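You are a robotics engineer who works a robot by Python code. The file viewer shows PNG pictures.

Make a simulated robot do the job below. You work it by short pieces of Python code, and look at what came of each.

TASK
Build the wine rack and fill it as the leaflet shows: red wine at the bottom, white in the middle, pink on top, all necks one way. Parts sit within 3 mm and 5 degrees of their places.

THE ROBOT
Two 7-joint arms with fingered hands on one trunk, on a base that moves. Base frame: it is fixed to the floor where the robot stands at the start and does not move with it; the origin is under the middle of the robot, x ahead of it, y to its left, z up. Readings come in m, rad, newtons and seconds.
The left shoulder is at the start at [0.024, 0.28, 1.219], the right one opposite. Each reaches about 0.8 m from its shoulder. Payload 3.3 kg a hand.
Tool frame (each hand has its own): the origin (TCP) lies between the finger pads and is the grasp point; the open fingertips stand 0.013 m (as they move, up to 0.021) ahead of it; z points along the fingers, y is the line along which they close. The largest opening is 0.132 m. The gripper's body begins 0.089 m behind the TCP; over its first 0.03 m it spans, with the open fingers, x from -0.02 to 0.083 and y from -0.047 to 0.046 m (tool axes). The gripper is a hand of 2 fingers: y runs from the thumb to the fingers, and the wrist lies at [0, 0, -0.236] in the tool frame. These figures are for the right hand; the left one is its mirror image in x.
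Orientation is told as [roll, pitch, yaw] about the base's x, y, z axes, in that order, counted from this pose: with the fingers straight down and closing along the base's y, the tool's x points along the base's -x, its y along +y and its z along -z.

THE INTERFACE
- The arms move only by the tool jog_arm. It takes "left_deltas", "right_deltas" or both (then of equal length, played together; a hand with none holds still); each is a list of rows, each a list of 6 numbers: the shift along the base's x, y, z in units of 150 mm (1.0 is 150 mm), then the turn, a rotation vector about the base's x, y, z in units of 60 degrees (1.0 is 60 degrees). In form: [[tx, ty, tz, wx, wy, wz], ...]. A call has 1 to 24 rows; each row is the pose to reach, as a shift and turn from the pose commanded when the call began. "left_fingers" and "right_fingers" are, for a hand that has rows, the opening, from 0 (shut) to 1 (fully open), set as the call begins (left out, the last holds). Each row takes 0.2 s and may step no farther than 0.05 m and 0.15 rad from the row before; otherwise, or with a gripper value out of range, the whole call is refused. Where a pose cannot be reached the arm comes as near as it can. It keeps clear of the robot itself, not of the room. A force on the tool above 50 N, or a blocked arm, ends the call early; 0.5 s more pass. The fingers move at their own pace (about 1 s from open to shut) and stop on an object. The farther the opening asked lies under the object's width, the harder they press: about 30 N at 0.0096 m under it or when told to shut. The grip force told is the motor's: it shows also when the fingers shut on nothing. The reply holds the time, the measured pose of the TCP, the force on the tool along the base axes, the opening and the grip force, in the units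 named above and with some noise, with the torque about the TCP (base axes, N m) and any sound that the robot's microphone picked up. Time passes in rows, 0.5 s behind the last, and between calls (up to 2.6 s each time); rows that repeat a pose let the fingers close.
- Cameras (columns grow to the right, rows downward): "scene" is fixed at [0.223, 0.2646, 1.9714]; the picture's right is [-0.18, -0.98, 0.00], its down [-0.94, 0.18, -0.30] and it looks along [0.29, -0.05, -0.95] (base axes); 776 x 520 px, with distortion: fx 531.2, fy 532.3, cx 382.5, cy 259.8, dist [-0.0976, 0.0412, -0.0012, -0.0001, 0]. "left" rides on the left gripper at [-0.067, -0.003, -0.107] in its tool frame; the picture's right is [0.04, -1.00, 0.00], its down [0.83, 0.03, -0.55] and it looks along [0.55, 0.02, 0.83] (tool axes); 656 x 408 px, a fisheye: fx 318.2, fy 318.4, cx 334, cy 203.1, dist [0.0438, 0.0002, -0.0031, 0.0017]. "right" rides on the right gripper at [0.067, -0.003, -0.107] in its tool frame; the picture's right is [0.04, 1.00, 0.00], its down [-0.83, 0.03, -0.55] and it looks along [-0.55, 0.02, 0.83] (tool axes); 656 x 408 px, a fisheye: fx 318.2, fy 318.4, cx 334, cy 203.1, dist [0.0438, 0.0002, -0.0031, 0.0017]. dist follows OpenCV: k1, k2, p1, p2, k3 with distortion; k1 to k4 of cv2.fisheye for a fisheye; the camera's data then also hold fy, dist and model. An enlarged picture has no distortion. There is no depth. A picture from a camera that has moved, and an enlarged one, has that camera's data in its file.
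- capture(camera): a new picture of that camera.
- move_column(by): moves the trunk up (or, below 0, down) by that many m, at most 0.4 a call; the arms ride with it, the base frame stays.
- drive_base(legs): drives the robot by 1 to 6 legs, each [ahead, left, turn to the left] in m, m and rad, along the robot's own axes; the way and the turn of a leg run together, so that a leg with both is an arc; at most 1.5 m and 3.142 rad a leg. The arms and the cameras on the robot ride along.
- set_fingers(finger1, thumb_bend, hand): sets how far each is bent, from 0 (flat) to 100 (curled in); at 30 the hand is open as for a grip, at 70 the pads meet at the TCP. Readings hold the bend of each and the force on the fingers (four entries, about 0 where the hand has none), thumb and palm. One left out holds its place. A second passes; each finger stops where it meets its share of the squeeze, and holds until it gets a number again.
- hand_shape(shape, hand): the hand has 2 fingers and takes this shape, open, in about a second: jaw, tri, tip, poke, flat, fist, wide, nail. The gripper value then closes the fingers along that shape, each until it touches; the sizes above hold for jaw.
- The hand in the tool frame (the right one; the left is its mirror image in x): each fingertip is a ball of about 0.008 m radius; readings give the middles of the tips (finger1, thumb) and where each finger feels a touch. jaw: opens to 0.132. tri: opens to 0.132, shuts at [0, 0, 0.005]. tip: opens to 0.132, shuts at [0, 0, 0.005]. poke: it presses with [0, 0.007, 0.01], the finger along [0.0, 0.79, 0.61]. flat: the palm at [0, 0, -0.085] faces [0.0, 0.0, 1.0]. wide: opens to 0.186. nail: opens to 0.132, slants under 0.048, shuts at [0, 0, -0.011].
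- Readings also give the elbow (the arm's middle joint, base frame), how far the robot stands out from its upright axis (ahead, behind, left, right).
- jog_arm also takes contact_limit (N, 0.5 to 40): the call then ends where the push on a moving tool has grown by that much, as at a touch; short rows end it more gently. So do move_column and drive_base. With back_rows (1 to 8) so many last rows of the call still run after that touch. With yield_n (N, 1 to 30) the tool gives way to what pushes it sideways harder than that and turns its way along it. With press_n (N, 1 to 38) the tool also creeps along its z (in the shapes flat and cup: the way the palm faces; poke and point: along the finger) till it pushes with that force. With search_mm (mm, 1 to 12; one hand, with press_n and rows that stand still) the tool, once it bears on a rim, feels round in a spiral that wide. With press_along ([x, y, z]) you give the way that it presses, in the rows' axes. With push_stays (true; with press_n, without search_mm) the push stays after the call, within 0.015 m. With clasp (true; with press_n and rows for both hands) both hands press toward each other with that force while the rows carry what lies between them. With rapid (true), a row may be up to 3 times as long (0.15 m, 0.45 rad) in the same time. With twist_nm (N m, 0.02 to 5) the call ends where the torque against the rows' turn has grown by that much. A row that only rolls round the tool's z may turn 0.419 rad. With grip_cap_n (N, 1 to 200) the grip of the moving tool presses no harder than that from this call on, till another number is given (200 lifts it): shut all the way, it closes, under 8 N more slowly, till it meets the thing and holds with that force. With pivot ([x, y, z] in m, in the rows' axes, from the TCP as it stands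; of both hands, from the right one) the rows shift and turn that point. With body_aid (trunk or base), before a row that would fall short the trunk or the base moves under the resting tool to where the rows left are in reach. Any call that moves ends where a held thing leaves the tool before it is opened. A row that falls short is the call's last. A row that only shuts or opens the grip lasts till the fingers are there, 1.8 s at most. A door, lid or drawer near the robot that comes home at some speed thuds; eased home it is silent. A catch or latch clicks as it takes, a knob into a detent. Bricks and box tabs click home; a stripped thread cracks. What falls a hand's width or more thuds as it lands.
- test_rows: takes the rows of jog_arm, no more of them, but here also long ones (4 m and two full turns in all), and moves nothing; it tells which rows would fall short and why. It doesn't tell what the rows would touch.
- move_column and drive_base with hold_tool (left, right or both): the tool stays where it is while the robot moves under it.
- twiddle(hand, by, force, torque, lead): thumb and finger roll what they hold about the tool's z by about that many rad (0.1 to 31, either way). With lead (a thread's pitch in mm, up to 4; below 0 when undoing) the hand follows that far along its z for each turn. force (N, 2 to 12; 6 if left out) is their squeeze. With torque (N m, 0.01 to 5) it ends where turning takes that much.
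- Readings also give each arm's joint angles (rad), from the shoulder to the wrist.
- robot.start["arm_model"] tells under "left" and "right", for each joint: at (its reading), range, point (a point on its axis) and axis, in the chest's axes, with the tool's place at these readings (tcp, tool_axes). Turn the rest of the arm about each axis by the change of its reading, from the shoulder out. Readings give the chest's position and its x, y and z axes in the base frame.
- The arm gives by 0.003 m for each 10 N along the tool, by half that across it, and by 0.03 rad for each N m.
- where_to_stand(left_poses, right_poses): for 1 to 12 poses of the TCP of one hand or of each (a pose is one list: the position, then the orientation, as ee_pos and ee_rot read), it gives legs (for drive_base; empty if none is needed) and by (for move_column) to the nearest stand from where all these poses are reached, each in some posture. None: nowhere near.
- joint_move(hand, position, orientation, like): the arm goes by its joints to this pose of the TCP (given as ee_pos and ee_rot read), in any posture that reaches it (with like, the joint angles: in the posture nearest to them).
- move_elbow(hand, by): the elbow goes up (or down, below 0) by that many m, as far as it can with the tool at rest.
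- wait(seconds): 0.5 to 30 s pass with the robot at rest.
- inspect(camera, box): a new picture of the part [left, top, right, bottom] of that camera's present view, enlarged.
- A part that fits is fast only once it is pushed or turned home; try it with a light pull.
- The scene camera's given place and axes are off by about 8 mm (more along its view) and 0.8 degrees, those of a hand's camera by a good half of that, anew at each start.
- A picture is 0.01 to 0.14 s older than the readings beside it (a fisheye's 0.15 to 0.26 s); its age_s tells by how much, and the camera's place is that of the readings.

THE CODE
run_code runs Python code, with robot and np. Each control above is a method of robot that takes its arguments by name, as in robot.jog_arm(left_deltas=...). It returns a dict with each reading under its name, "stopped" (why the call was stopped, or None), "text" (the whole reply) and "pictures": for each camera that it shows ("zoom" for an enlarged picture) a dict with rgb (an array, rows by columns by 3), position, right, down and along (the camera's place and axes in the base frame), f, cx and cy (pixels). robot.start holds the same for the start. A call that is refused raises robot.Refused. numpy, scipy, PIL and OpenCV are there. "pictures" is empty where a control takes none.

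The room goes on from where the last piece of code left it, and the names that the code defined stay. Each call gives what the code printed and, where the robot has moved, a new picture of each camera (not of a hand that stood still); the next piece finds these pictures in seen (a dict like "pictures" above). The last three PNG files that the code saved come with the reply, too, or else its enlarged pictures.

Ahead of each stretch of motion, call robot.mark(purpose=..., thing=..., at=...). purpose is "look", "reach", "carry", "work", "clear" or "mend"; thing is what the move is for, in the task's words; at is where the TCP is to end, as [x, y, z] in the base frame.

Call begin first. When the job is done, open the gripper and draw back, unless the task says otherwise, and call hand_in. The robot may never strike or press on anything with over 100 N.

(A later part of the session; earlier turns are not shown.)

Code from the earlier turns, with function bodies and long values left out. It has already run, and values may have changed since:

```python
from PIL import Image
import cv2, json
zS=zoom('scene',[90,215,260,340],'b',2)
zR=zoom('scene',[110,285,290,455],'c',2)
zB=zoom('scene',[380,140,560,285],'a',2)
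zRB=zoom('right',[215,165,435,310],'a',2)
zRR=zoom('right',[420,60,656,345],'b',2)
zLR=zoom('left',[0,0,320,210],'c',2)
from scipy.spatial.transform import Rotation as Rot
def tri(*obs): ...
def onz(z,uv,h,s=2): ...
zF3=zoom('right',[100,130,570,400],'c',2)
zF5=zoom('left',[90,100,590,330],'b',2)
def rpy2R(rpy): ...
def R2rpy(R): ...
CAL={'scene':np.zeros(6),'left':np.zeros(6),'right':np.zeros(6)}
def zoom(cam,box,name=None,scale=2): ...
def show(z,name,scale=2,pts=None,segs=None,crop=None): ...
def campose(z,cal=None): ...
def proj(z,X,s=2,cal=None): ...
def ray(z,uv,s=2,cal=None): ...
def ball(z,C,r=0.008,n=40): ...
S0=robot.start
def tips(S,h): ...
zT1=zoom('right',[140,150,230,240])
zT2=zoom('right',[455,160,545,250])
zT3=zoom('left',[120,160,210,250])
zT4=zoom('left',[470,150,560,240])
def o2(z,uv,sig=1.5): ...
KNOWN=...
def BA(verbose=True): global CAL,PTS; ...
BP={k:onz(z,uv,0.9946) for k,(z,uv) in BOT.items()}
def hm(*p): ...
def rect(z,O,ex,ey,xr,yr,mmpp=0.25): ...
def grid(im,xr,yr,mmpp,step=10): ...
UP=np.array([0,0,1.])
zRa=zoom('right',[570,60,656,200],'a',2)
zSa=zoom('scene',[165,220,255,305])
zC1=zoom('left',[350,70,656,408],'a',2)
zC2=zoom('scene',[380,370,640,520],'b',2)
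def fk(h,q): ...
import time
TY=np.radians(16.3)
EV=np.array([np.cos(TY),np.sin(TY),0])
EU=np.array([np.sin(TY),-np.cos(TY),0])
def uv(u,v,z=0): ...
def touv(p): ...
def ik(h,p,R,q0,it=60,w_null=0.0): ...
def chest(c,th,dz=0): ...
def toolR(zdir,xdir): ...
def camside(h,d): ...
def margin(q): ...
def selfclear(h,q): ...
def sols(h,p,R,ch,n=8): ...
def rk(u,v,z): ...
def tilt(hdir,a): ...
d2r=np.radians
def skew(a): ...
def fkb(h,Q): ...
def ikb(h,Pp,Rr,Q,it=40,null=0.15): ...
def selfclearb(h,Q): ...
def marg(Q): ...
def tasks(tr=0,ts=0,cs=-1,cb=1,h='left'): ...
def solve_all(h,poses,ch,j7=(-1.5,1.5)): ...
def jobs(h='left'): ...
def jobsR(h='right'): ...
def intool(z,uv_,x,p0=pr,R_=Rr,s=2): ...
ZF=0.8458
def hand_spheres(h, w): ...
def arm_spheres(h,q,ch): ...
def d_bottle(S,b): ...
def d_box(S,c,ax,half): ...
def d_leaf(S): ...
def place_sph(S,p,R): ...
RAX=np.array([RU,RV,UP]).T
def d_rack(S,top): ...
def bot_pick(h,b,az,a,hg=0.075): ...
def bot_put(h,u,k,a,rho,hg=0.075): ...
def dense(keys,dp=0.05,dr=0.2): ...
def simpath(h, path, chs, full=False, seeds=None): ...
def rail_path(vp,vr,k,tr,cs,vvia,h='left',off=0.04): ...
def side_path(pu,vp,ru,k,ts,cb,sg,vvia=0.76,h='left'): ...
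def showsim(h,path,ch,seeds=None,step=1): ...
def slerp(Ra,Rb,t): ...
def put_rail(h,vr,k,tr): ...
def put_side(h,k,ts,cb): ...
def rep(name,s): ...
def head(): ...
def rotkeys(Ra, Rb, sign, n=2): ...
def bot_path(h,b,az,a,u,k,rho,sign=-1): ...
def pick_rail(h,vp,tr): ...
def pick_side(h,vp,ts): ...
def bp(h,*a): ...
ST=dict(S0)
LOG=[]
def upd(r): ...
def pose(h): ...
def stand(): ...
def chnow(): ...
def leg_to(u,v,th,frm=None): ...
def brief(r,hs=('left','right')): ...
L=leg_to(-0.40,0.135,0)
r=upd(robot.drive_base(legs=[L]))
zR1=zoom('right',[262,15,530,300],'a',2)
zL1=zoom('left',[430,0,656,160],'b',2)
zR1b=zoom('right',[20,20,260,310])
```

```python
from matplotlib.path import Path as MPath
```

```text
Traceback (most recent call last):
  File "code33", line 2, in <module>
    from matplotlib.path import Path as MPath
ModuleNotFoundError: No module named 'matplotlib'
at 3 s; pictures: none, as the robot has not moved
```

```python
src=r'''
from scipy.ndimage import map_coordinates,gaussian_filter
def notch(x,z0,s,w=0.010,d=0.012,c=0.002):
    return [(x-w/2-c,z0),(x-w/2,z0-s*c),(x-w/2,z0-s*d),(x+w/2,z0-s*d),(x+w/2,z0-s*c),(x+w/2+c,z0)]
def scal(x): return [(x-0.028,0),(x-0.0207,-0.012),(x-0.0078,-0.020),(x+0.0078,-0.020),(x+0.0207,-0.012),(x+0.028,0)]
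def mkshapes(T=0.009,RH=0.048,SH=0.088,FH=0.028,NS=0.038,NR=0.135,L=0.155,SL=0.065):
    S={}
    # origin: middle of the top face; x along, y across, z up
    S['rail']=(np.array([(-L,0)]+notch(-NR,0,1)+scal(-0.08)+scal(0)+scal(0.08)+notch(NR,0,1)+[(L,0),(L,-RH)]+(notch(-NR,-RH,-1)+notch(NR,-RH,-1))[::-1]+[(-L,-RH)]),T)
    S['side']=(np.array([(-SL,0)]+notch(-NS,0,1)+notch(NS,0,1)+[(SL,0),(SL,-SH)]+(notch(-NS,-SH,-1)+notch(NS,-SH,-1))[::-1]+[(-SL,-SH)]),T)
    S['foot']=(np.array([(-SL,0)]+notch(-NS,0,1)+notch(NS,0,1)+[(SL,0),(SL,-FH),(-SL,-FH)]),T)
    S['plate']=(np.array([(-0.165,0),(0.165,0),(0.165,-0.016),(-0.165,-0.016)]),0.17)
    S['clamp']=(np.array([(-0.02,0),(0.02,0),(0.02,-0.012),(-0.02,-0.012)]),0.022)
    return S
SH_=mkshapes()
RZ90=Rot.from_euler('z',90,degrees=True).as_matrix()
KINDS={'rail':[('rail',np.zeros(3),np.eye(3),True)],'side':[('side',np.zeros(3),np.eye(3),True)],
 'base':[('foot',np.array([-0.135,0,0]),RZ90,True),('foot',np.array([0.135,0,0]),RZ90,True),('plate',np.array([0,0,-0.028]),np.eye(3),False)]}
def inpoly(P,x,y):
    ins=np.zeros(x.shape,bool)
    for (x0,y0),(x1,y1) in zip(P,np.roll(P,-1,0)):
        if y0!=y1: ins^=((y0>y)!=(y1>y))&(x<(x1-x0)*(y-y0)/(y1-y0)+x0)
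    return ins
def shape_edges(sh):
    P,T=SH_[sh];E=[];n=len(P)
    for i in range(n):
        a,b,c=P[i],P[(i+1)%n],P[i-1]
        for y in (-T/2,T/2): E.append(([a[0],y,a[1]],[b[0],y,b[1]]))
        d0=(a-c)/np.linalg.norm(a-c);d1=(b-a)/np.linalg.norm(b-a)
        if d0@d1<0.62: E.append(([a[0],-T/2,a[1]],[a[0],T/2,a[1]]))
    return np.array(E)
def bodies(names):
    for nm in names:
        k,p,R=INST[nm]
        for sh,t,Rl,use in KINDS[k]: yield nm,sh,p+R@t,R@Rl,use
def occluded(cam,X,names,sph=None,grow=0):
    d=cam-X;Ln=np.linalg.norm(d,axis=1);d=d/Ln[:,None];occ=np.zeros(len(X),bool)
    for nm,sh,p,R,use in bodies(names):
        P,T=SH_[sh];o=(X-p)@R;dl=d@R
        lo=np.array([P[:,0].min(),-T/2,P[:,1].min()]);hi=np.array([P[:,0].max(),T/2,P[:,1].max()])
        dl=np.where(np.abs(dl)<1e-9,1e-9,dl);t0=(lo-o)/dl;t1=(hi-o)/dl
        ta=np.maximum(np.minimum(t0,t1).max(1),0.0004);tb=np.minimum(np.maximum(t0,t1).min(1),Ln)
        k=np.where((tb>ta+1e-4)&~occ)[0]
        if len(k):
            s=np.array([0.002,0.03,0.1,0.2,0.3,0.4,0.5,0.6,0.7,0.8,0.9,0.998]);tt=ta[k,None]+(tb-ta)[k,None]*s
            occ[k]=inpoly(P,o[k,0,None]+dl[k,0,None]*tt,o[k,2,None]+dl[k,2,None]*tt).any(1)
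    if sph is not None and len(sph):
        w=sph[None,:,:3]-X[:,None];t=np.clip((w*d[:,None]).sum(2),0,Ln[:,None])
        occ|=(np.linalg.norm(w-t[...,None]*d[:,None],axis=2)<sph[None,:,3]+grow).any(1)
    return occ
def bottle_spheres(bottom,axis):
    return np.array([np.r_[bottom+axis*s,r] for s,r in [(s,0.029) for s in np.arange(0.012,0.116,0.012)]+[(0.128,0.025),(0.14,0.02),(0.152,0.016),(0.164,0.015),(0.176,0.015),(0.188,0.016)]])
def samples(z,step=5.0,only=None):
    cam,Rc=campose(z);out=[];Hh,Ww=z['rgb'].shape[:2]
    for nm,sh,p,R,use in bodies(z['inst']):
        if not use or (only and nm not in only): continue
        E=shape_edges(sh)@R.T+p
        for j,(a,b) in enumerate(E):
            if min((a-cam)@Rc[:,2],(b-cam)@Rc[:,2])<0.01: continue
            q=proj(z,np.array([a,b]),1);l=np.linalg.norm(q[1]-q[0])
            if l<5 or l>3000: continue
            n=int(max(1,min(14,(l-4)//step)));m=min(0.3,2.5/l)
            for t in m+(1-2*m)*(np.arange(n)+0.5)/n: out.append((nm,a+(b-a)*t,(q[1]-q[0])/l,j,sh))
    if not out: return None
    X=np.array([o[1] for o in out]);U=proj(z,X,1)
    k=(U[:,0]>6)&(U[:,0]<Ww-7)&(U[:,1]>6)&(U[:,1]<Hh-7)
    idx=np.where(k)[0]
    if not len(idx): return None
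    idx=idx[~occluded(cam,X[idx],z['inst'],z.get('sph'),0.001)]
    if not len(idx): return None
    return dict(nm=np.array([out[i][0] for i in idx]),X=X[idx],U=U[idx],T=np.array([out[i][2] for i in idx]),e=np.array([out[i][3] for i in idx]),sh=np.array([out[i][4] for i in idx]))
def match(z,s,rng):
    if 'fl' not in z: z['fl']=gaussian_filter(np.sqrt(z['rgb'].astype(np.float32)/255)*255,(0.6,0.6,0))
    N=np.c_[-s['T'][:,1],s['T'][:,0]];off=np.arange(-rng-1.5,rng+1.51,0.5);tt=np.array([-2,-1,0,1,2.])
    Q=s['U'][:,None,None]+off[None,:,None,None]*N[:,None,None]+tt[None,None,:,None]*s['T'][:,None,None]
    V=np.stack([map_coordinates(z['fl'][...,c],[Q[...,1],Q[...,0]],order=1,mode='nearest').mean(2) for c in range(3)],2)
    G=np.linalg.norm(V[:,2:]-V[:,:-2],axis=2);o=off[1:-1]
    pk=(G[:,1:-1]>=G[:,:-2])&(G[:,1:-1]>G[:,2:]);sc=np.where(pk,np.minimum(G[:,1:-1],14)*np.exp(-0.5*(o[1:-1]/(0.6*rng))**2)+0.01*G[:,1:-1],0)
    i=sc.argmax(1)+1;r=np.arange(len(i));g0,g1,g2=G[r,i-1],G[r,i],G[r,i+1]
    d=o[i]+0.5*0.5*(g0-g2)/np.minimum(g0-2*g1+g2,-1e-6)
    ok=(sc.max(1)>0)&(g1>3.0)
    return N,d,ok,np.minimum(g1/10,1)
VIEW={}
def reg(z,inst,key,sph=None):
    z['inst']=list(inst);z['key']=key;z['dv']=VIEW.setdefault(key,np.zeros(6));z['sph']=sph;return z
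def fit(zs,free,cal=(),views=True,rngs=(6,4,2.5,2,1.5),prior=None,vsig=(0.0006,0.0012),pts=True,verbose=True,only=None,sig=0.5):
    # free: {instance: (sigma_t(3 in world), sigma_w(3 in world))}; prior poses are the poses at the call
    keys=sorted({z['key'] for z in zs if z['cam']!='scene'}) if views else []
    blk={};n=0
    for k in [('i',a) for a in free]+[('c',a) for a in cal]+[('v',a) for a in keys]: blk[k]=n;n+=6
    P0={a:(INST[a][1].copy(),INST[a][2].copy()) for a in free}
    if prior: P0.update(prior)
    def jac(z,X,N):
        cam,Rc=campose(z);Y=(X-cam)@Rc
        g=z['f']*np.c_[N[:,0]/Y[:,2],N[:,1]/Y[:,2],-(N[:,0]*Y[:,0]+N[:,1]*Y[:,1])/Y[:,2]**2]@Rc.T
        J=np.zeros((len(X),n));Jv=-np.c_[g,np.cross(X-cam,g)]
        if ('v',z.get('key')) in blk: J[:,blk['v',z['key']]:][:,:6]=Jv
        if ('c',z['cam']) in blk: J[:,blk['c',z['cam']]:][:,:6]=np.c_[Jv[:,:3]@Rc,Jv[:,3:]@Rc]
        return J,g
    for rng in rngs:
        A=np.zeros((n,n));b=np.zeros(n);stat=[]
        for z in zs:
            s=samples(z,only=only)
            if s is None: continue
            N,d,ok,w=match(z,s,rng*z.get('rs',1));J,g=jac(z,s['X'],N)
            for a in free:
                k=s['nm']==a
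                if k.any(): J[k,blk['i',a]:blk['i',a]+6]=np.c_[g[k],np.cross(s['X'][k]-INST[a][1],g[k])]
            W=ok*w/(1+(d/(0.45*rng*z.get('rs',1)))**2)/sig**2/4
            A+=J.T@(J*W[:,None]);b+=J.T@(W*d);stat.append((z['cam'][0],int(ok.sum()),len(ok),round(float(np.median(np.abs(d[ok]))),2) if ok.any() else None))
            z['last']=(s,N,d,ok)
        if cal and pts:
            for z,uv_,sc_,sg,Q in KNOWN:
                if ('c',z['cam']) in blk:
                    e=(np.array(uv_)-proj(z,Q,sc_)[0])/sc_;J,g=jac(z,np.array([Q,Q]),np.eye(2));W=(sc_/sg)**2
                    A+=W*J.T@J;b+=W*J.T@e
        def pri(i,x,sg): A[i:i+6,i:i+6]+=np.diag(1/np.array(sg)**2);b[i:i+6]-=x/np.array(sg)**2
        for a in free: pri(blk['i',a],np.r_[INST[a][1]-P0[a][0],Rot.from_matrix(INST[a][2]@P0[a][1].T).as_rotvec()],free[a])
        for a in cal: pri(blk['c',a],CAL[a],[.006,.006,.012,.01,.01,.01] if a=='scene' else [.004,.004,.006,.007,.007,.007])
        for a in keys: pri(blk['v',a],VIEW[a],[vsig[0]]*3+[vsig[1]]*3)
        x=np.linalg.solve(A,b)
        for (t,a),i in blk.items():
            if t=='i': INST[a][1]=INST[a][1]+x[i:i+3];INST[a][2]=Rot.from_rotvec(x[i+3:i+6]).as_matrix()@INST[a][2]
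            elif t=='c': CAL[a]=CAL[a]+x[i:i+6]
            else: VIEW[a]+=x[i:i+6]
    sd=np.sqrt(np.diag(np.linalg.inv(A)));SDV={k:sd[i:i+6] for k,i in blk.items()}
    if verbose: print(stat)
    return SDV
def overlay(z,name,scale=2,crop=None,only=None):
    im=np.ascontiguousarray(cv2.resize(z['rgb'],None,fx=scale,fy=scale,interpolation=cv2.INTER_CUBIC));s=samples(z,only=only)
    if s is not None:
        for u,t in zip(s['U'],s['T']):
            a=((u-t*1.2)+0.5)*scale-0.5;b=((u+t*1.2)+0.5)*scale-0.5
            cv2.line(im,tuple(int(c*16) for c in a),tuple(int(c*16) for c in b),(0,255,255),1,cv2.LINE_AA,4)
    if crop: im=im[crop[1]:crop[3],crop[0]:crop[2]]
    if name: Image.fromarray(im).save(name+'.png')
    return im
TAX=np.array([EU,EV,UP]).T
def pinst(nm,ax=None,o=None):
    k,p,R=INST[nm];ax=TAX if ax is None else ax;o=np.zeros(3) if o is None else o
    print(nm,(ax.T@(p-o)*1000).round(1),'rot deg',np.degrees(Rot.from_matrix(ax.T@R).as_euler('xyz')).round(2))
'''
open('lib1.py','w').write(src);exec(src)
INST={}
for i in range(6): INST['r%d'%(i+1)]=['rail',uv(-0.4593,0.630-0.036*i,0.855),TAX.copy()]
for i in range(3):
    INST['R%d'%(i+1)]=['side',uv(-0.380,0.733+0.036*i,0.893),TAX.copy()];INST['L%d'%(i+1)]=['side',uv(-0.541,0.733+0.036*i,0.893),TAX.copy()]
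INST['base']=['base',rk(0,0,ZF),RAX.copy()]
ALL0=list(INST)
def robot_spheres(S=None,skip=None):
    S=S or ST;ch=(np.array(S['chest position']),np.array(S['chest axes']).T);o=[]
    for h in ('left','right'):
        hs=hand_spheres(h,S[h+'_width'])
        if h==skip: hs=hs[:-5]
        o.append(place_sph(hs,np.array(S[h+'_ee_pos']),rpy2R(S[h+'_ee_rot'])))
        if h!=skip: o.append(arm_spheres(h,S[h+'_joint angles'],ch))
    return np.vstack(o)
STAND=set(BP);LYING={}
def bot_sph(): 
    L=[bottle_spheres(np.r_[BP[b][:2],0.7986],UP) for b in STAND]+[bottle_spheres(*v) for v in LYING.values()]
    return np.vstack(L) if L else np.zeros((0,4))
for z in (zB,zS,zR,zSa): reg(z,ALL0,'s',np.vstack([robot_spheres(S0),bot_sph()]))
for z in (zRB,zRR,zRa): reg(z,ALL0,'r0',np.vstack([robot_spheres(S0,'right'),bot_sph()]))
for z in (zLR,zF5): reg(z,ALL0,'l0',np.vstack([robot_spheres(S0,'left'),bot_sph()]))
for z in (zR1,zR1b): reg(z,ALL0,'r1',np.vstack([robot_spheres(ST,'right'),bot_sph()]))
reg(zL1,ALL0,'l1',np.vstack([robot_spheres(ST,'left'),bot_sph()]))
for z in (zT1,zT2): z['key']='r0';z['dv']=VIEW['r0']
for z in (zT3,zT4): z['key']='l0';z['dv']=VIEW['l0']
overlay(zR1,'a');overlay(zS,'b');overlay(zL1,'c')
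```

```text
at 3 s; pictures: a.png, b.png, c.png
```

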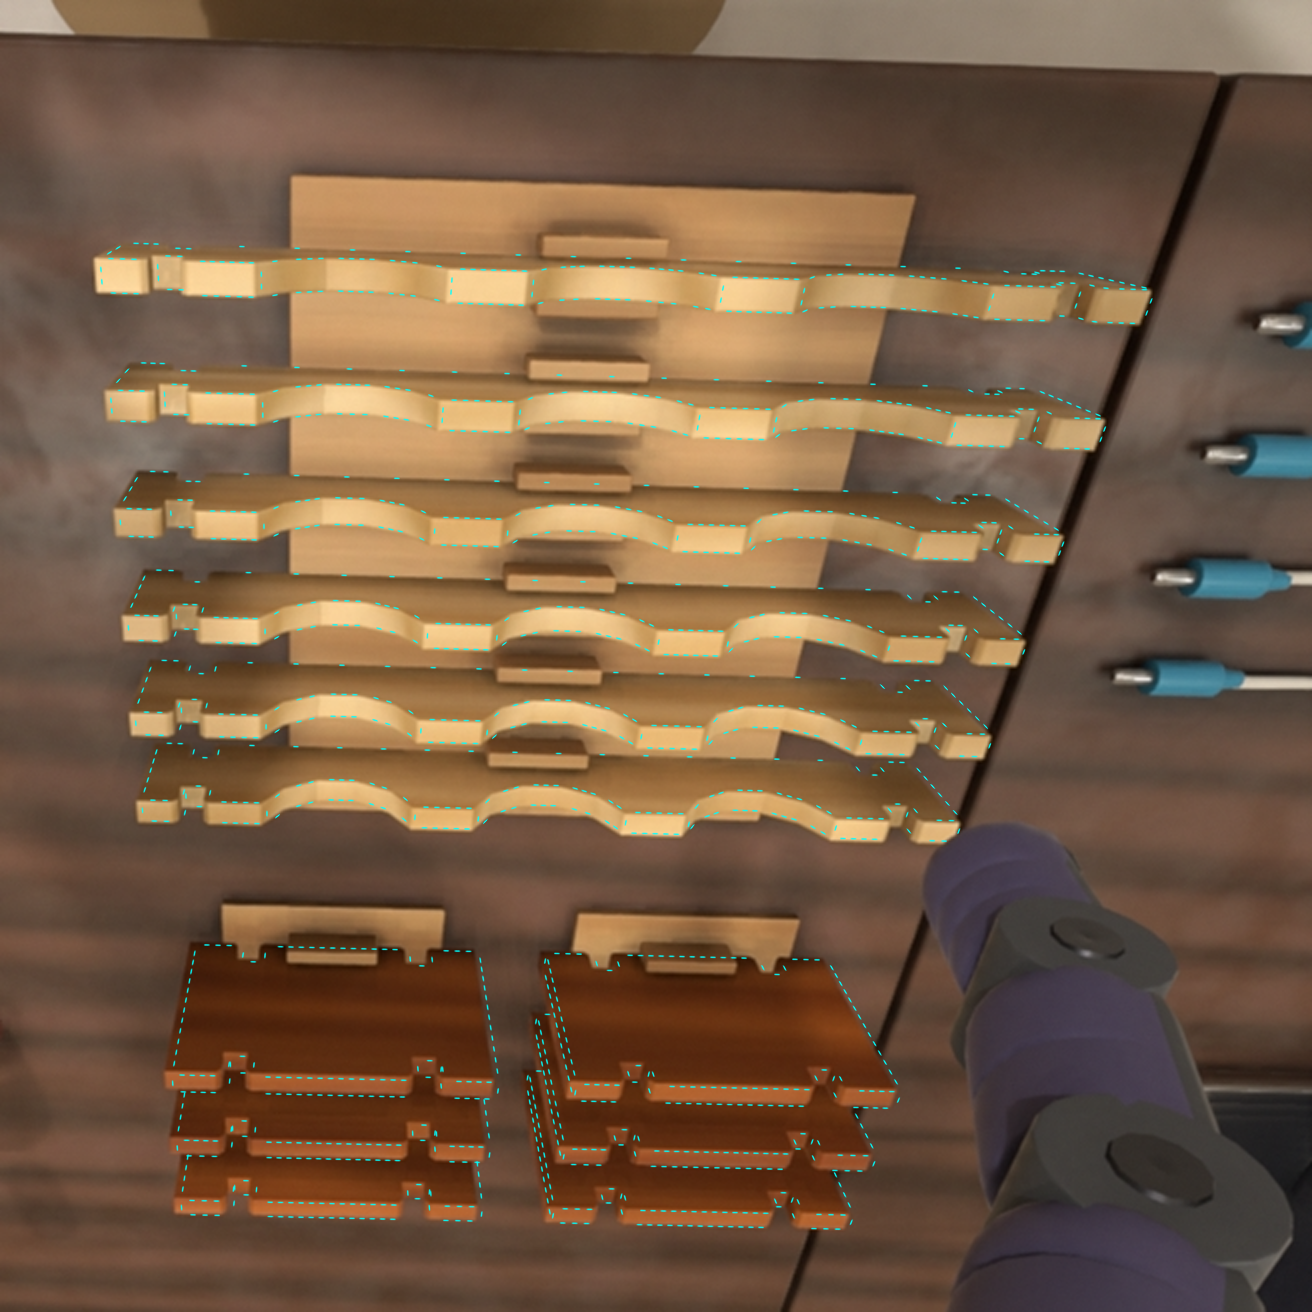

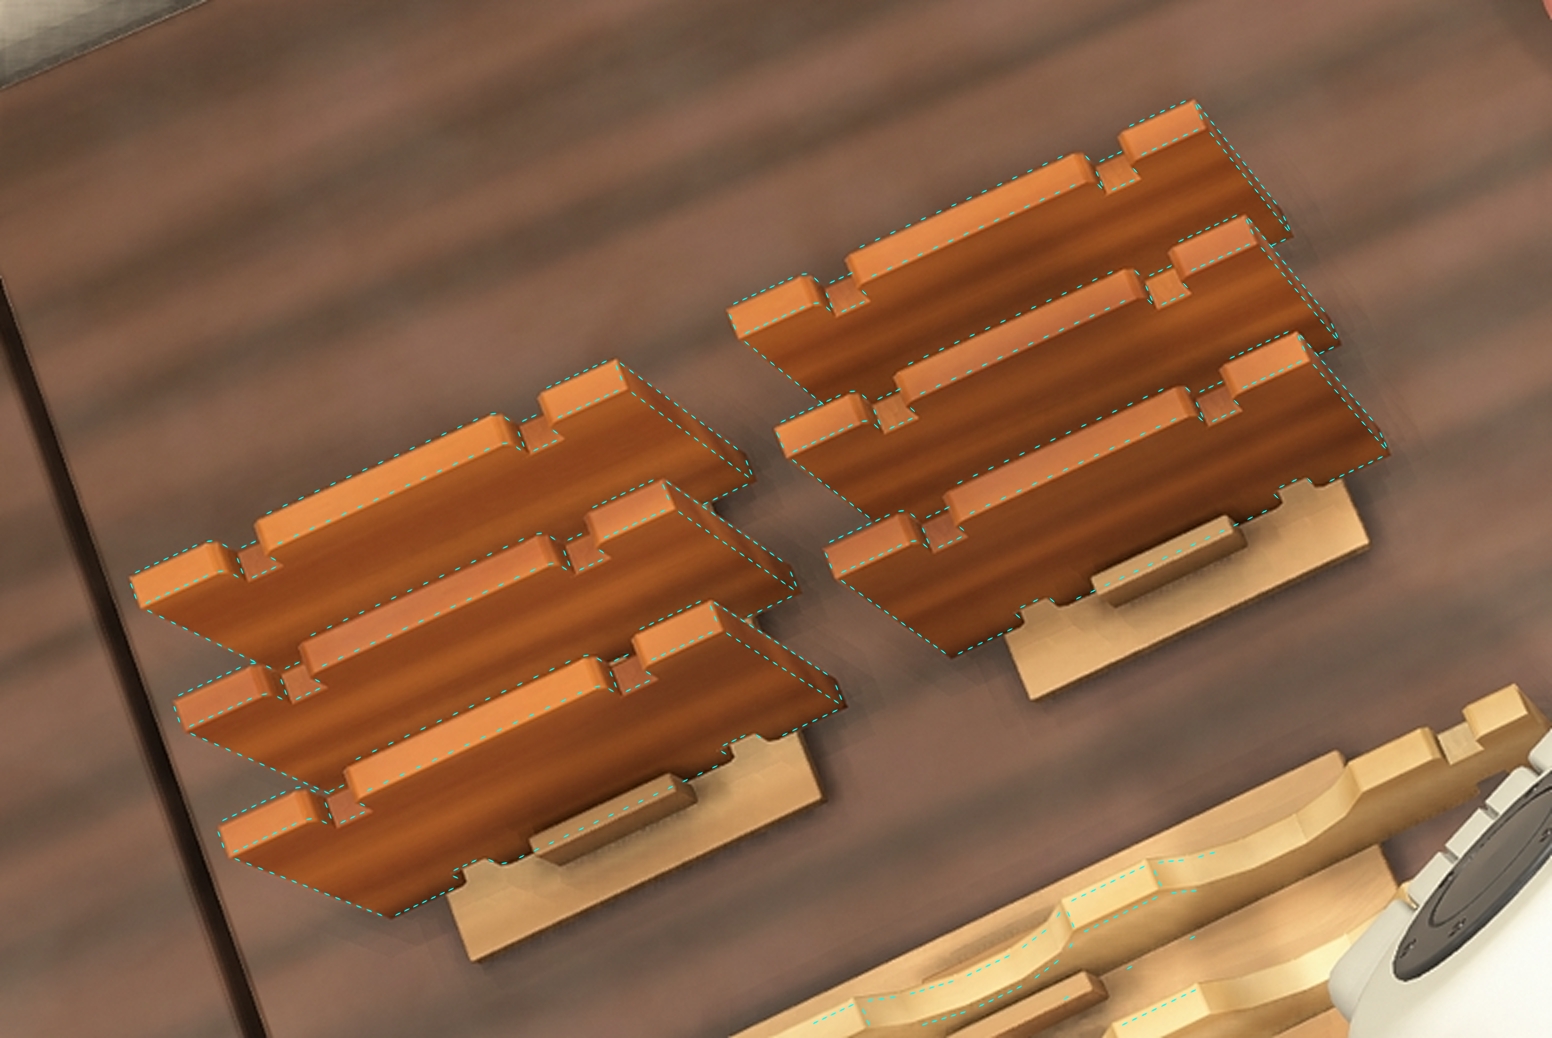

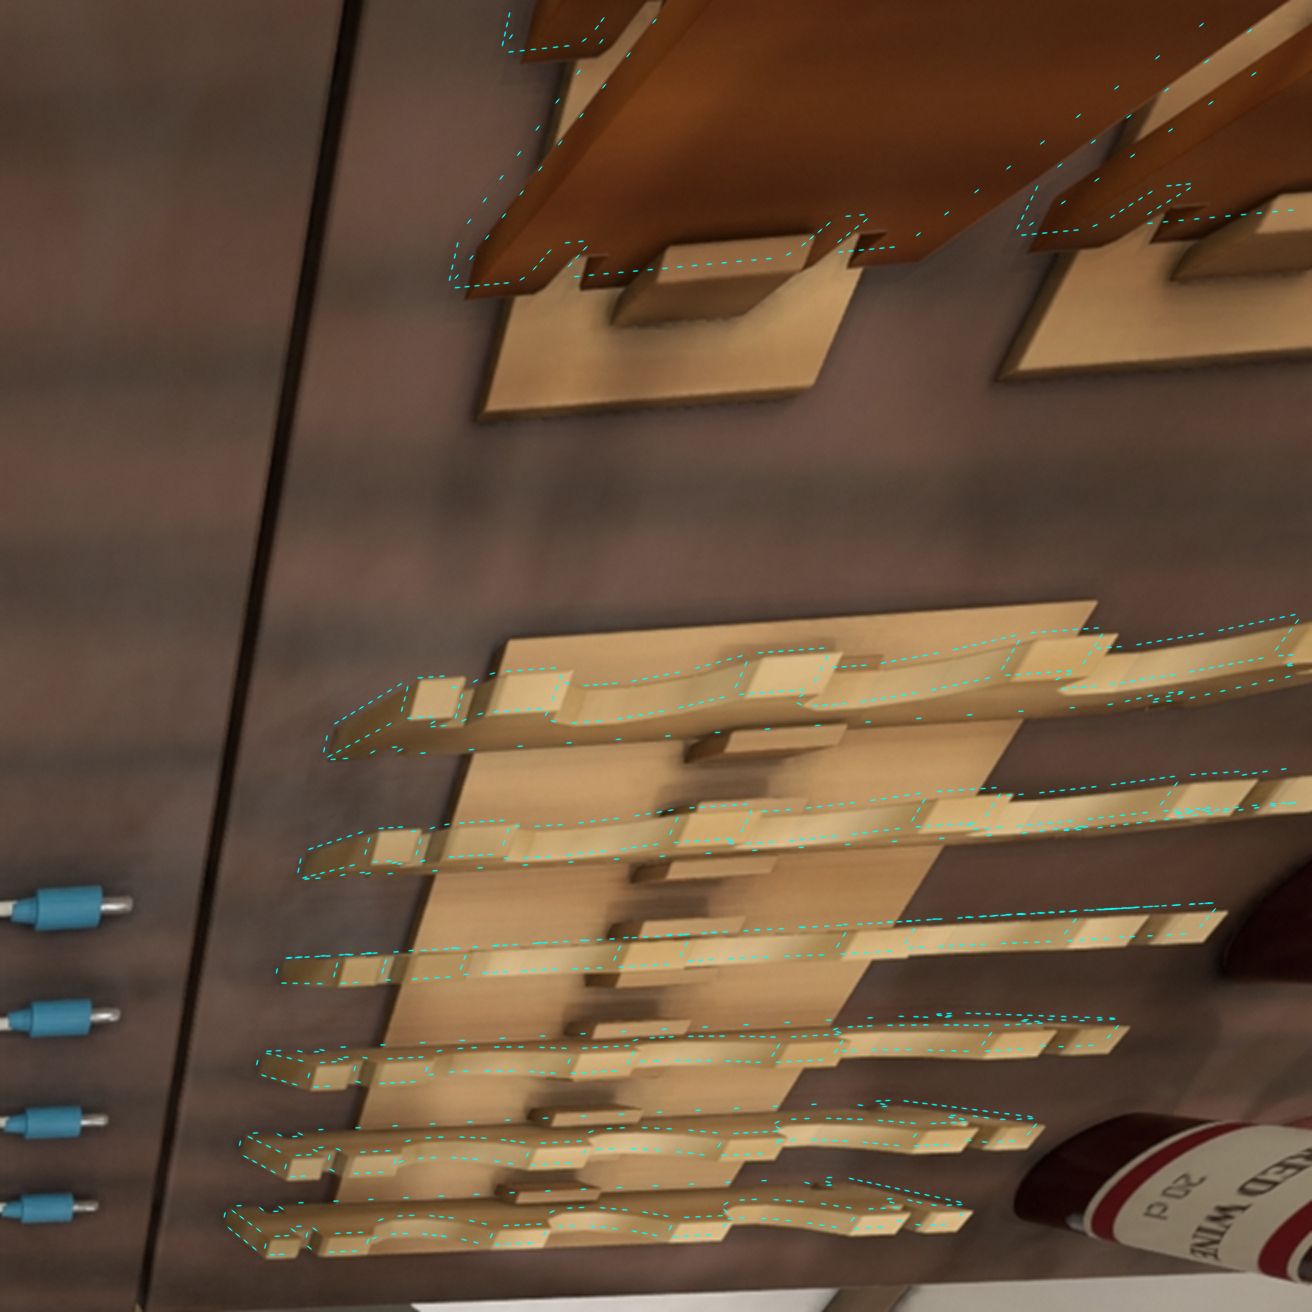

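```python
ZS=[zB,zS,zR,zSa,zRB,zRR,zRa,zLR,zF5,zR1,zR1b,zL1]
zL1['rs']=1.6
FS=[.01,.01,.01,.0005,.0005,.02]
t0=time.time()
sd=fit(ZS,{a:FS for a in ALL0},cal=('scene','left','right'),rngs=(6,5,4,3,2,2,1.5,1.5));print(time.time()-t0)
for a in ALL0: pinst(a)
print(CAL);print({k:v.round(4) for k,v in VIEW.items()});print({k:v for k,v in sd.items() if k[0]=='c' or k[1] in('base','r1')})
```

```text
[('s', 175, 177, 0.15), ('s', 902, 907, 0.2), ('s', 624, 629, 0.21), ('s', 760, 763, 0.17), ('r', 167, 171, 0.14), ('r', 988, 1008, 0.32), ('r', 1120, 1130, 0.22), ('l', 994, 1035, 0.25), ('l', 488, 496, 0.22), ('r', 1561, 1583, 0.27), ('r', 85, 86, 0.43), ('l', 1303, 1324, 0.25)]
30.04154133796692
r1 [-460.1  629.6  855.1] rot deg [-0.02  0.01  0.1 ]
r2 [-459.9  593.5  855.1] rot deg [-0.02  0.    0.12]
r3 [-459.9  557.6  855.1] rot deg [-0.01  0.    0.1 ]
r4 [-459.9  521.6  855.1] rot deg [-0.01 -0.    0.1 ]
r5 [-459.8  485.6  855.1] rot deg [-0.    0.01  0.1 ]
r6 [-459.8  449.6  855.2] rot deg [-0.    0.01  0.1 ]
R1 [-380.2  729.8  893.1] rot deg [0.02 0.   0.09]
L1 [-540.3  729.7  892.9] rot deg [0.03 0.   0.05]
R2 [-380.3  765.7  893.1] rot deg [0.01 0.   0.08]
L2 [-540.3  765.6  892.9] rot deg [ 0.01  0.   -0.02]
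R3 [-380.4  801.7  893. ] rot deg [ 0.   -0.    0.09]
L3 [-540.6  801.7  892.8] rot deg [0.01 0.   0.02]
base [204.6 624.9 845.3] rot deg [-0.   -0.    3.19]
{'scene': array([-0.0056,  0.0013,  0.014 , -0.0007,  0.0036, -0.0053]), 'left': array([-0.0023, -0.0043,  0.0045,  0.0041, -0.0048, -0.0079]), 'right': array([-0.0022, -0.0014, -0.0086,  0.0044, -0.009 ,  0.0029])}
{'s': array([0., 0., 0., 0., 0., 0.]), 'r0': array([-0.0007, -0.0014,  0.0003,  0.0015, -0.0005, -0.0003]), 'l0': array([-0.0001, -0.0009,  0.0007, -0.0003, -0.0004, -0.0015]), 'r1': array([ 0.0002,  0.0015, -0.0002, -0.0018,  0.0001,  0.0001]), 'l1': array([-0.0001,  0.001 , -0.0008,  0.0004,  0.0004,  0.0016])}
{('i', 'r1'): array([0.0005, 0.0003, 0.0005, 0.0005, 0.0005, 0.001 ]), ('i', 'base'): array([0.0004, 0.0004, 0.0005, 0.0005, 0.0005, 0.0012]), ('c', 'scene'): array([0.0006, 0.0006, 0.0005, 0.0005, 0.0006, 0.0009]), ('c', 'left'): array([0.0005, 0.0006, 0.0007, 0.001 , 0.0011, 0.0012]), ('c', 'right'): array([0.0005, 0.0006, 0.0006, 0.0011, 0.001 , 0.0012]), ('v', 'r1'): array([0.0005, 0.0004, 0.0004, 0.0009, 0.0009, 0.0009])}
at 3 s; pictures: none, as the robot has not moved
```

```python
src=r'''
def curve(h,keys,blend=0.5,start=None):
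    p0,R0_=start or pose(h);V=[np.zeros(6)]
    for k in keys:
        p,R=k[0],k[1];rv=Rot.from_matrix(R@R0_.T).as_rotvec();a=np.linalg.norm(rv)
        if a>1e-6:
            alt=rv*(a-2*np.pi)/a
            if np.linalg.norm(alt-V[-1][3:])<np.linalg.norm(rv-V[-1][3:]): rv=alt
        V.append(np.r_[p-p0,rv])
    Pn=[V[0]]
    for i in range(1,len(V)-1):
        bl=keys[i-1][2] if len(keys[i-1])>2 else blend
        b0,b1=bl if isinstance(bl,tuple) else (bl,bl)
        a=V[i]+(V[i-1]-V[i])*b0;c=V[i]+(V[i+1]-V[i])*b1
        for t in np.linspace(0,1,13): Pn.append((1-t)**2*a+2*t*(1-t)*V[i]+t*t*c)
    Pn.append(V[-1]);Pn=np.array(Pn);D=np.diff(Pn,axis=0)
    ds=np.maximum(np.linalg.norm(D[:,:3],axis=1)/0.05,np.linalg.norm(D[:,3:],axis=1)/0.15)+1e-9
    return Pn,np.r_[0,np.cumsum(ds)]
def profile(n):
    r=min(3,max(1,n//3));w=np.minimum(1,np.minimum((np.arange(n)+1)/(r+0.5),(n-np.arange(n))/(r+1.0)));return np.cumsum(w)/w.sum(),1/w.sum()
def mkrows(left=None,right=None,speed=0.8,n=None,blend=0.5,hold=0):
    C={h:curve(h,k,blend) for h,k in (('left',left),('right',right)) if k is not None}
    Lm=max(c[1][-1] for c in C.values())
    if n is None:
        n=1
        while profile(n)[1]*Lm>speed and n<24-hold: n+=1
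    s,mx=profile(n);assert mx*Lm<0.99,('too long',Lm,mx*Lm)
    out={}
    for h,(Pn,S) in C.items():
        V=np.array([np.interp(s*S[-1],S,Pn[:,j]) for j in range(6)]).T
        V=np.vstack([V]+[V[-1:]]*hold)
        out[h+'_deltas']=(V/np.array([0.15]*3+[np.pi/3]*3)).tolist()
    return out
def rowposes(h,rows,start=None):
    p0,R0_=start or pose(h)
    return [(p0+np.array(r[:3])*0.15,Rot.from_rotvec(np.array(r[3:])*np.pi/3).as_matrix()@R0_) for r in rows]
HELD={'left':None,'right':None}   # spheres of the held thing, in the tool frame
RACKTOP=[0.846]
def check(rows,w=None,ignore=(),rack=True,show=True):
    ch=chnow();tr={};n=len(list(rows.values())[0])
    for h in ('left','right'):
        ps=rowposes(h,rows[h+'_deltas']) if h+'_deltas' in rows else [pose(h)]*n
        Q=np.array([ST[h+'_joint angles']]);L=[]
        for p,R in ps:
            if h+'_deltas' in rows: Q,e=ikb(h,np.array([ch[1].T@(p-ch[0])]),np.array([ch[1].T@R]),Q,it=9,null=0.05)
            else: e=[0]
            ww=(w or {}).get(h,ST[h+'_width']);S=[place_sph(hand_spheres(h,ww),p,R),arm_spheres(h,Q[0],ch)]
            Hs=place_sph(HELD[h],p,R) if HELD[h] is not None else np.zeros((0,4))
            L.append((np.vstack(S),Hs,Q[0],e[0]))
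        tr[h]=L
    for h in ('left','right'):
        if h+'_deltas' not in rows: continue
        o={'bottle':[],'leaf':[],'rack':[],'heldrack':[],'other':[],'marg':[]}
        for i,(S,Hs,q,e) in enumerate(tr[h]):
            A=np.vstack([S,Hs]);B=np.vstack(tr['left' if h=='right' else 'right'][i][:2])
            o['bottle'].append(min([9]+[d_bottle(A,BP[b]) for b in STAND if b not in ignore]));o['leaf'].append(d_leaf(A));o['rack'].append(d_rack(S,RACKTOP[0]))
            o['heldrack'].append(d_rack(Hs,RACKTOP[0]) if len(Hs) else 9)
            o['other'].append((np.linalg.norm(A[:,None,:3]-B[None,:,:3],axis=2)-A[:,None,3]-B[None,:,3]).min());o['marg'].append(marg(q[None])[0] if e<3e-3 else -1)
        if show: print(h,n,'rows',{k:(round(float(min(v)),3),int(np.argmin(v))) for k,v in o.items() if min(v)<5},'qend',tr[h][-1][2].round(2))
    return tr
def test(rows):
    r=robot.test_rows(**rows);print('test:',r['text'][:600]);return r
def go(rows,**kw):
    r=upd(robot.jog_arm(**rows,**kw));brief(r,[h for h in('left','right') if h+'_deltas' in rows])
    extra=[l for l in r['text'].split('\n') if not l.startswith(('t:','left_','right_','trunk','robot x','stands','chest'))]
    if extra: print('  >>',extra)
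    return r
def mark(purpose,thing,at): robot.mark(purpose=purpose,thing=thing,at=[round(float(x),4) for x in at])
def rail_grip(h,nm,tr=20,depth=0.011):
    k,p,R=INST[nm];s=1 if h=='left' else -1;ex=R[:,0]*[1,1,0];ex/=np.linalg.norm(ex)
    Rt=toolR(tilt(s*ex,d2r(tr)),camside(h,-s*ex));return p-s*0.04*ex-UP*depth-0.005*Rt[:,2],Rt
'''
open('lib2.py','w').write(src);exec(src)
gL=rail_grip('left','r1');gR=rail_grip('right','r6')
hL=(gL[0]+UP*0.04,gL[1]);hR=(gR[0]+UP*0.04,gR[1])
rows=mkrows(left=[(hL[0]+UP*0.07-EU*0.03,hL[1],(0.5,0.8)),hL],right=[(hR[0]+UP*0.07,hR[1],(0.5,0.8)),hR])
check(rows,w={'left':0.03,'right':0.03});test(rows)
```

```text
left 17 rows {'bottle': (0.286, 16), 'leaf': (0.525, 16), 'rack': (0.541, 16), 'other': (0.13, 16), 'marg': (0.044, 0)} qend [ 1.66  0.2  -1.97  1.05 -0.96  0.45 -0.58]
right 17 rows {'bottle': (0.093, 16), 'leaf': (0.479, 16), 'rack': (0.378, 16), 'other': (0.13, 16), 'marg': (0.074, 0)} qend [ 1.87 -0.01 -2.12  1.83 -0.63  0.05  0.26]
test: every row is in reach
left fingertips at the last pose, as now bent (base frame): [[0.391, 0.636, 0.885], [0.534, 0.678, 0.885]]
right fingertips at the last pose, as now bent (base frame): [[0.241, 0.509, 0.884], [0.383, 0.55, 0.884]]
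at 3 s; pictures: scene
```

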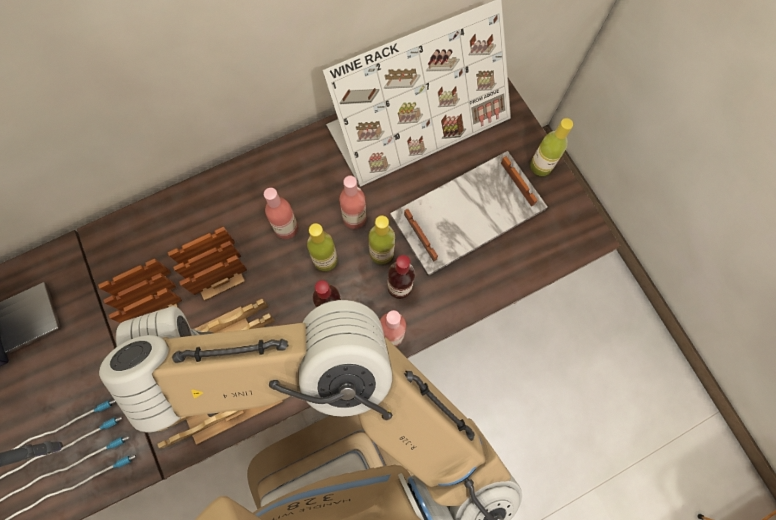

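```python
mark('reach','first two rails',gL[0])
r=go(rows,left_fingers=0.14,right_fingers=0.14)
for h,t in (('left',hL),('right',hR)):
    p,R=pose(h);print(h,(p-t[0])*1000,np.degrees(Rot.from_matrix(R@t[1].T).as_rotvec()),ST[h+'_fingertips'],ST[h+'_bend'])
zl=zoom('left',[0,0,656,408],'a');zr=zoom('right',[0,0,656,408],'b')
```

```text
t 7.3 stopped None stand (np.float64(-0.3999), np.float64(0.136), np.float64(0.31)) chest z 1.2156 []
  left uvz [-0.5029  0.6284  0.8887] F [0.3, -0.2, -0.3] T [0.03, 0.0, 0.0] w 0.0179 grip 0.0 q [ 1.65  0.24 -1.89  1.11 -1.03  0.38 -0.59]
  right uvz [-0.4181  0.4472  0.889 ] F [-0.6, -0.4, 0.5] T [-0.04, 0.03, 0.01] w 0.0187 grip 0.0 q [ 1.87 -0.   -2.08  1.87 -0.67  0.02  0.28]
  >> ["left joints allow a turn about the tool's z of: [2.793, -3.84]", "right joints allow a turn about the tool's z of: [2.967, -2.967]"]
left [-1.3467  0.8125 -0.0542] [ 0.089  -0.0861  0.0338] [[0.0002, 0.0173, 0.0049], [-0.0004, -0.0179, 0.004]] [64.0, 65.0]
right [-2.3838 -0.6743  0.0999] [-0.2084 -0.1173 -0.1388] [[-0.0001, 0.0173, 0.005], [0.0001, -0.0179, 0.005]] [65.0, 65.0]
at 7 s; pictures: scene, right, left, a.png, b.png
```

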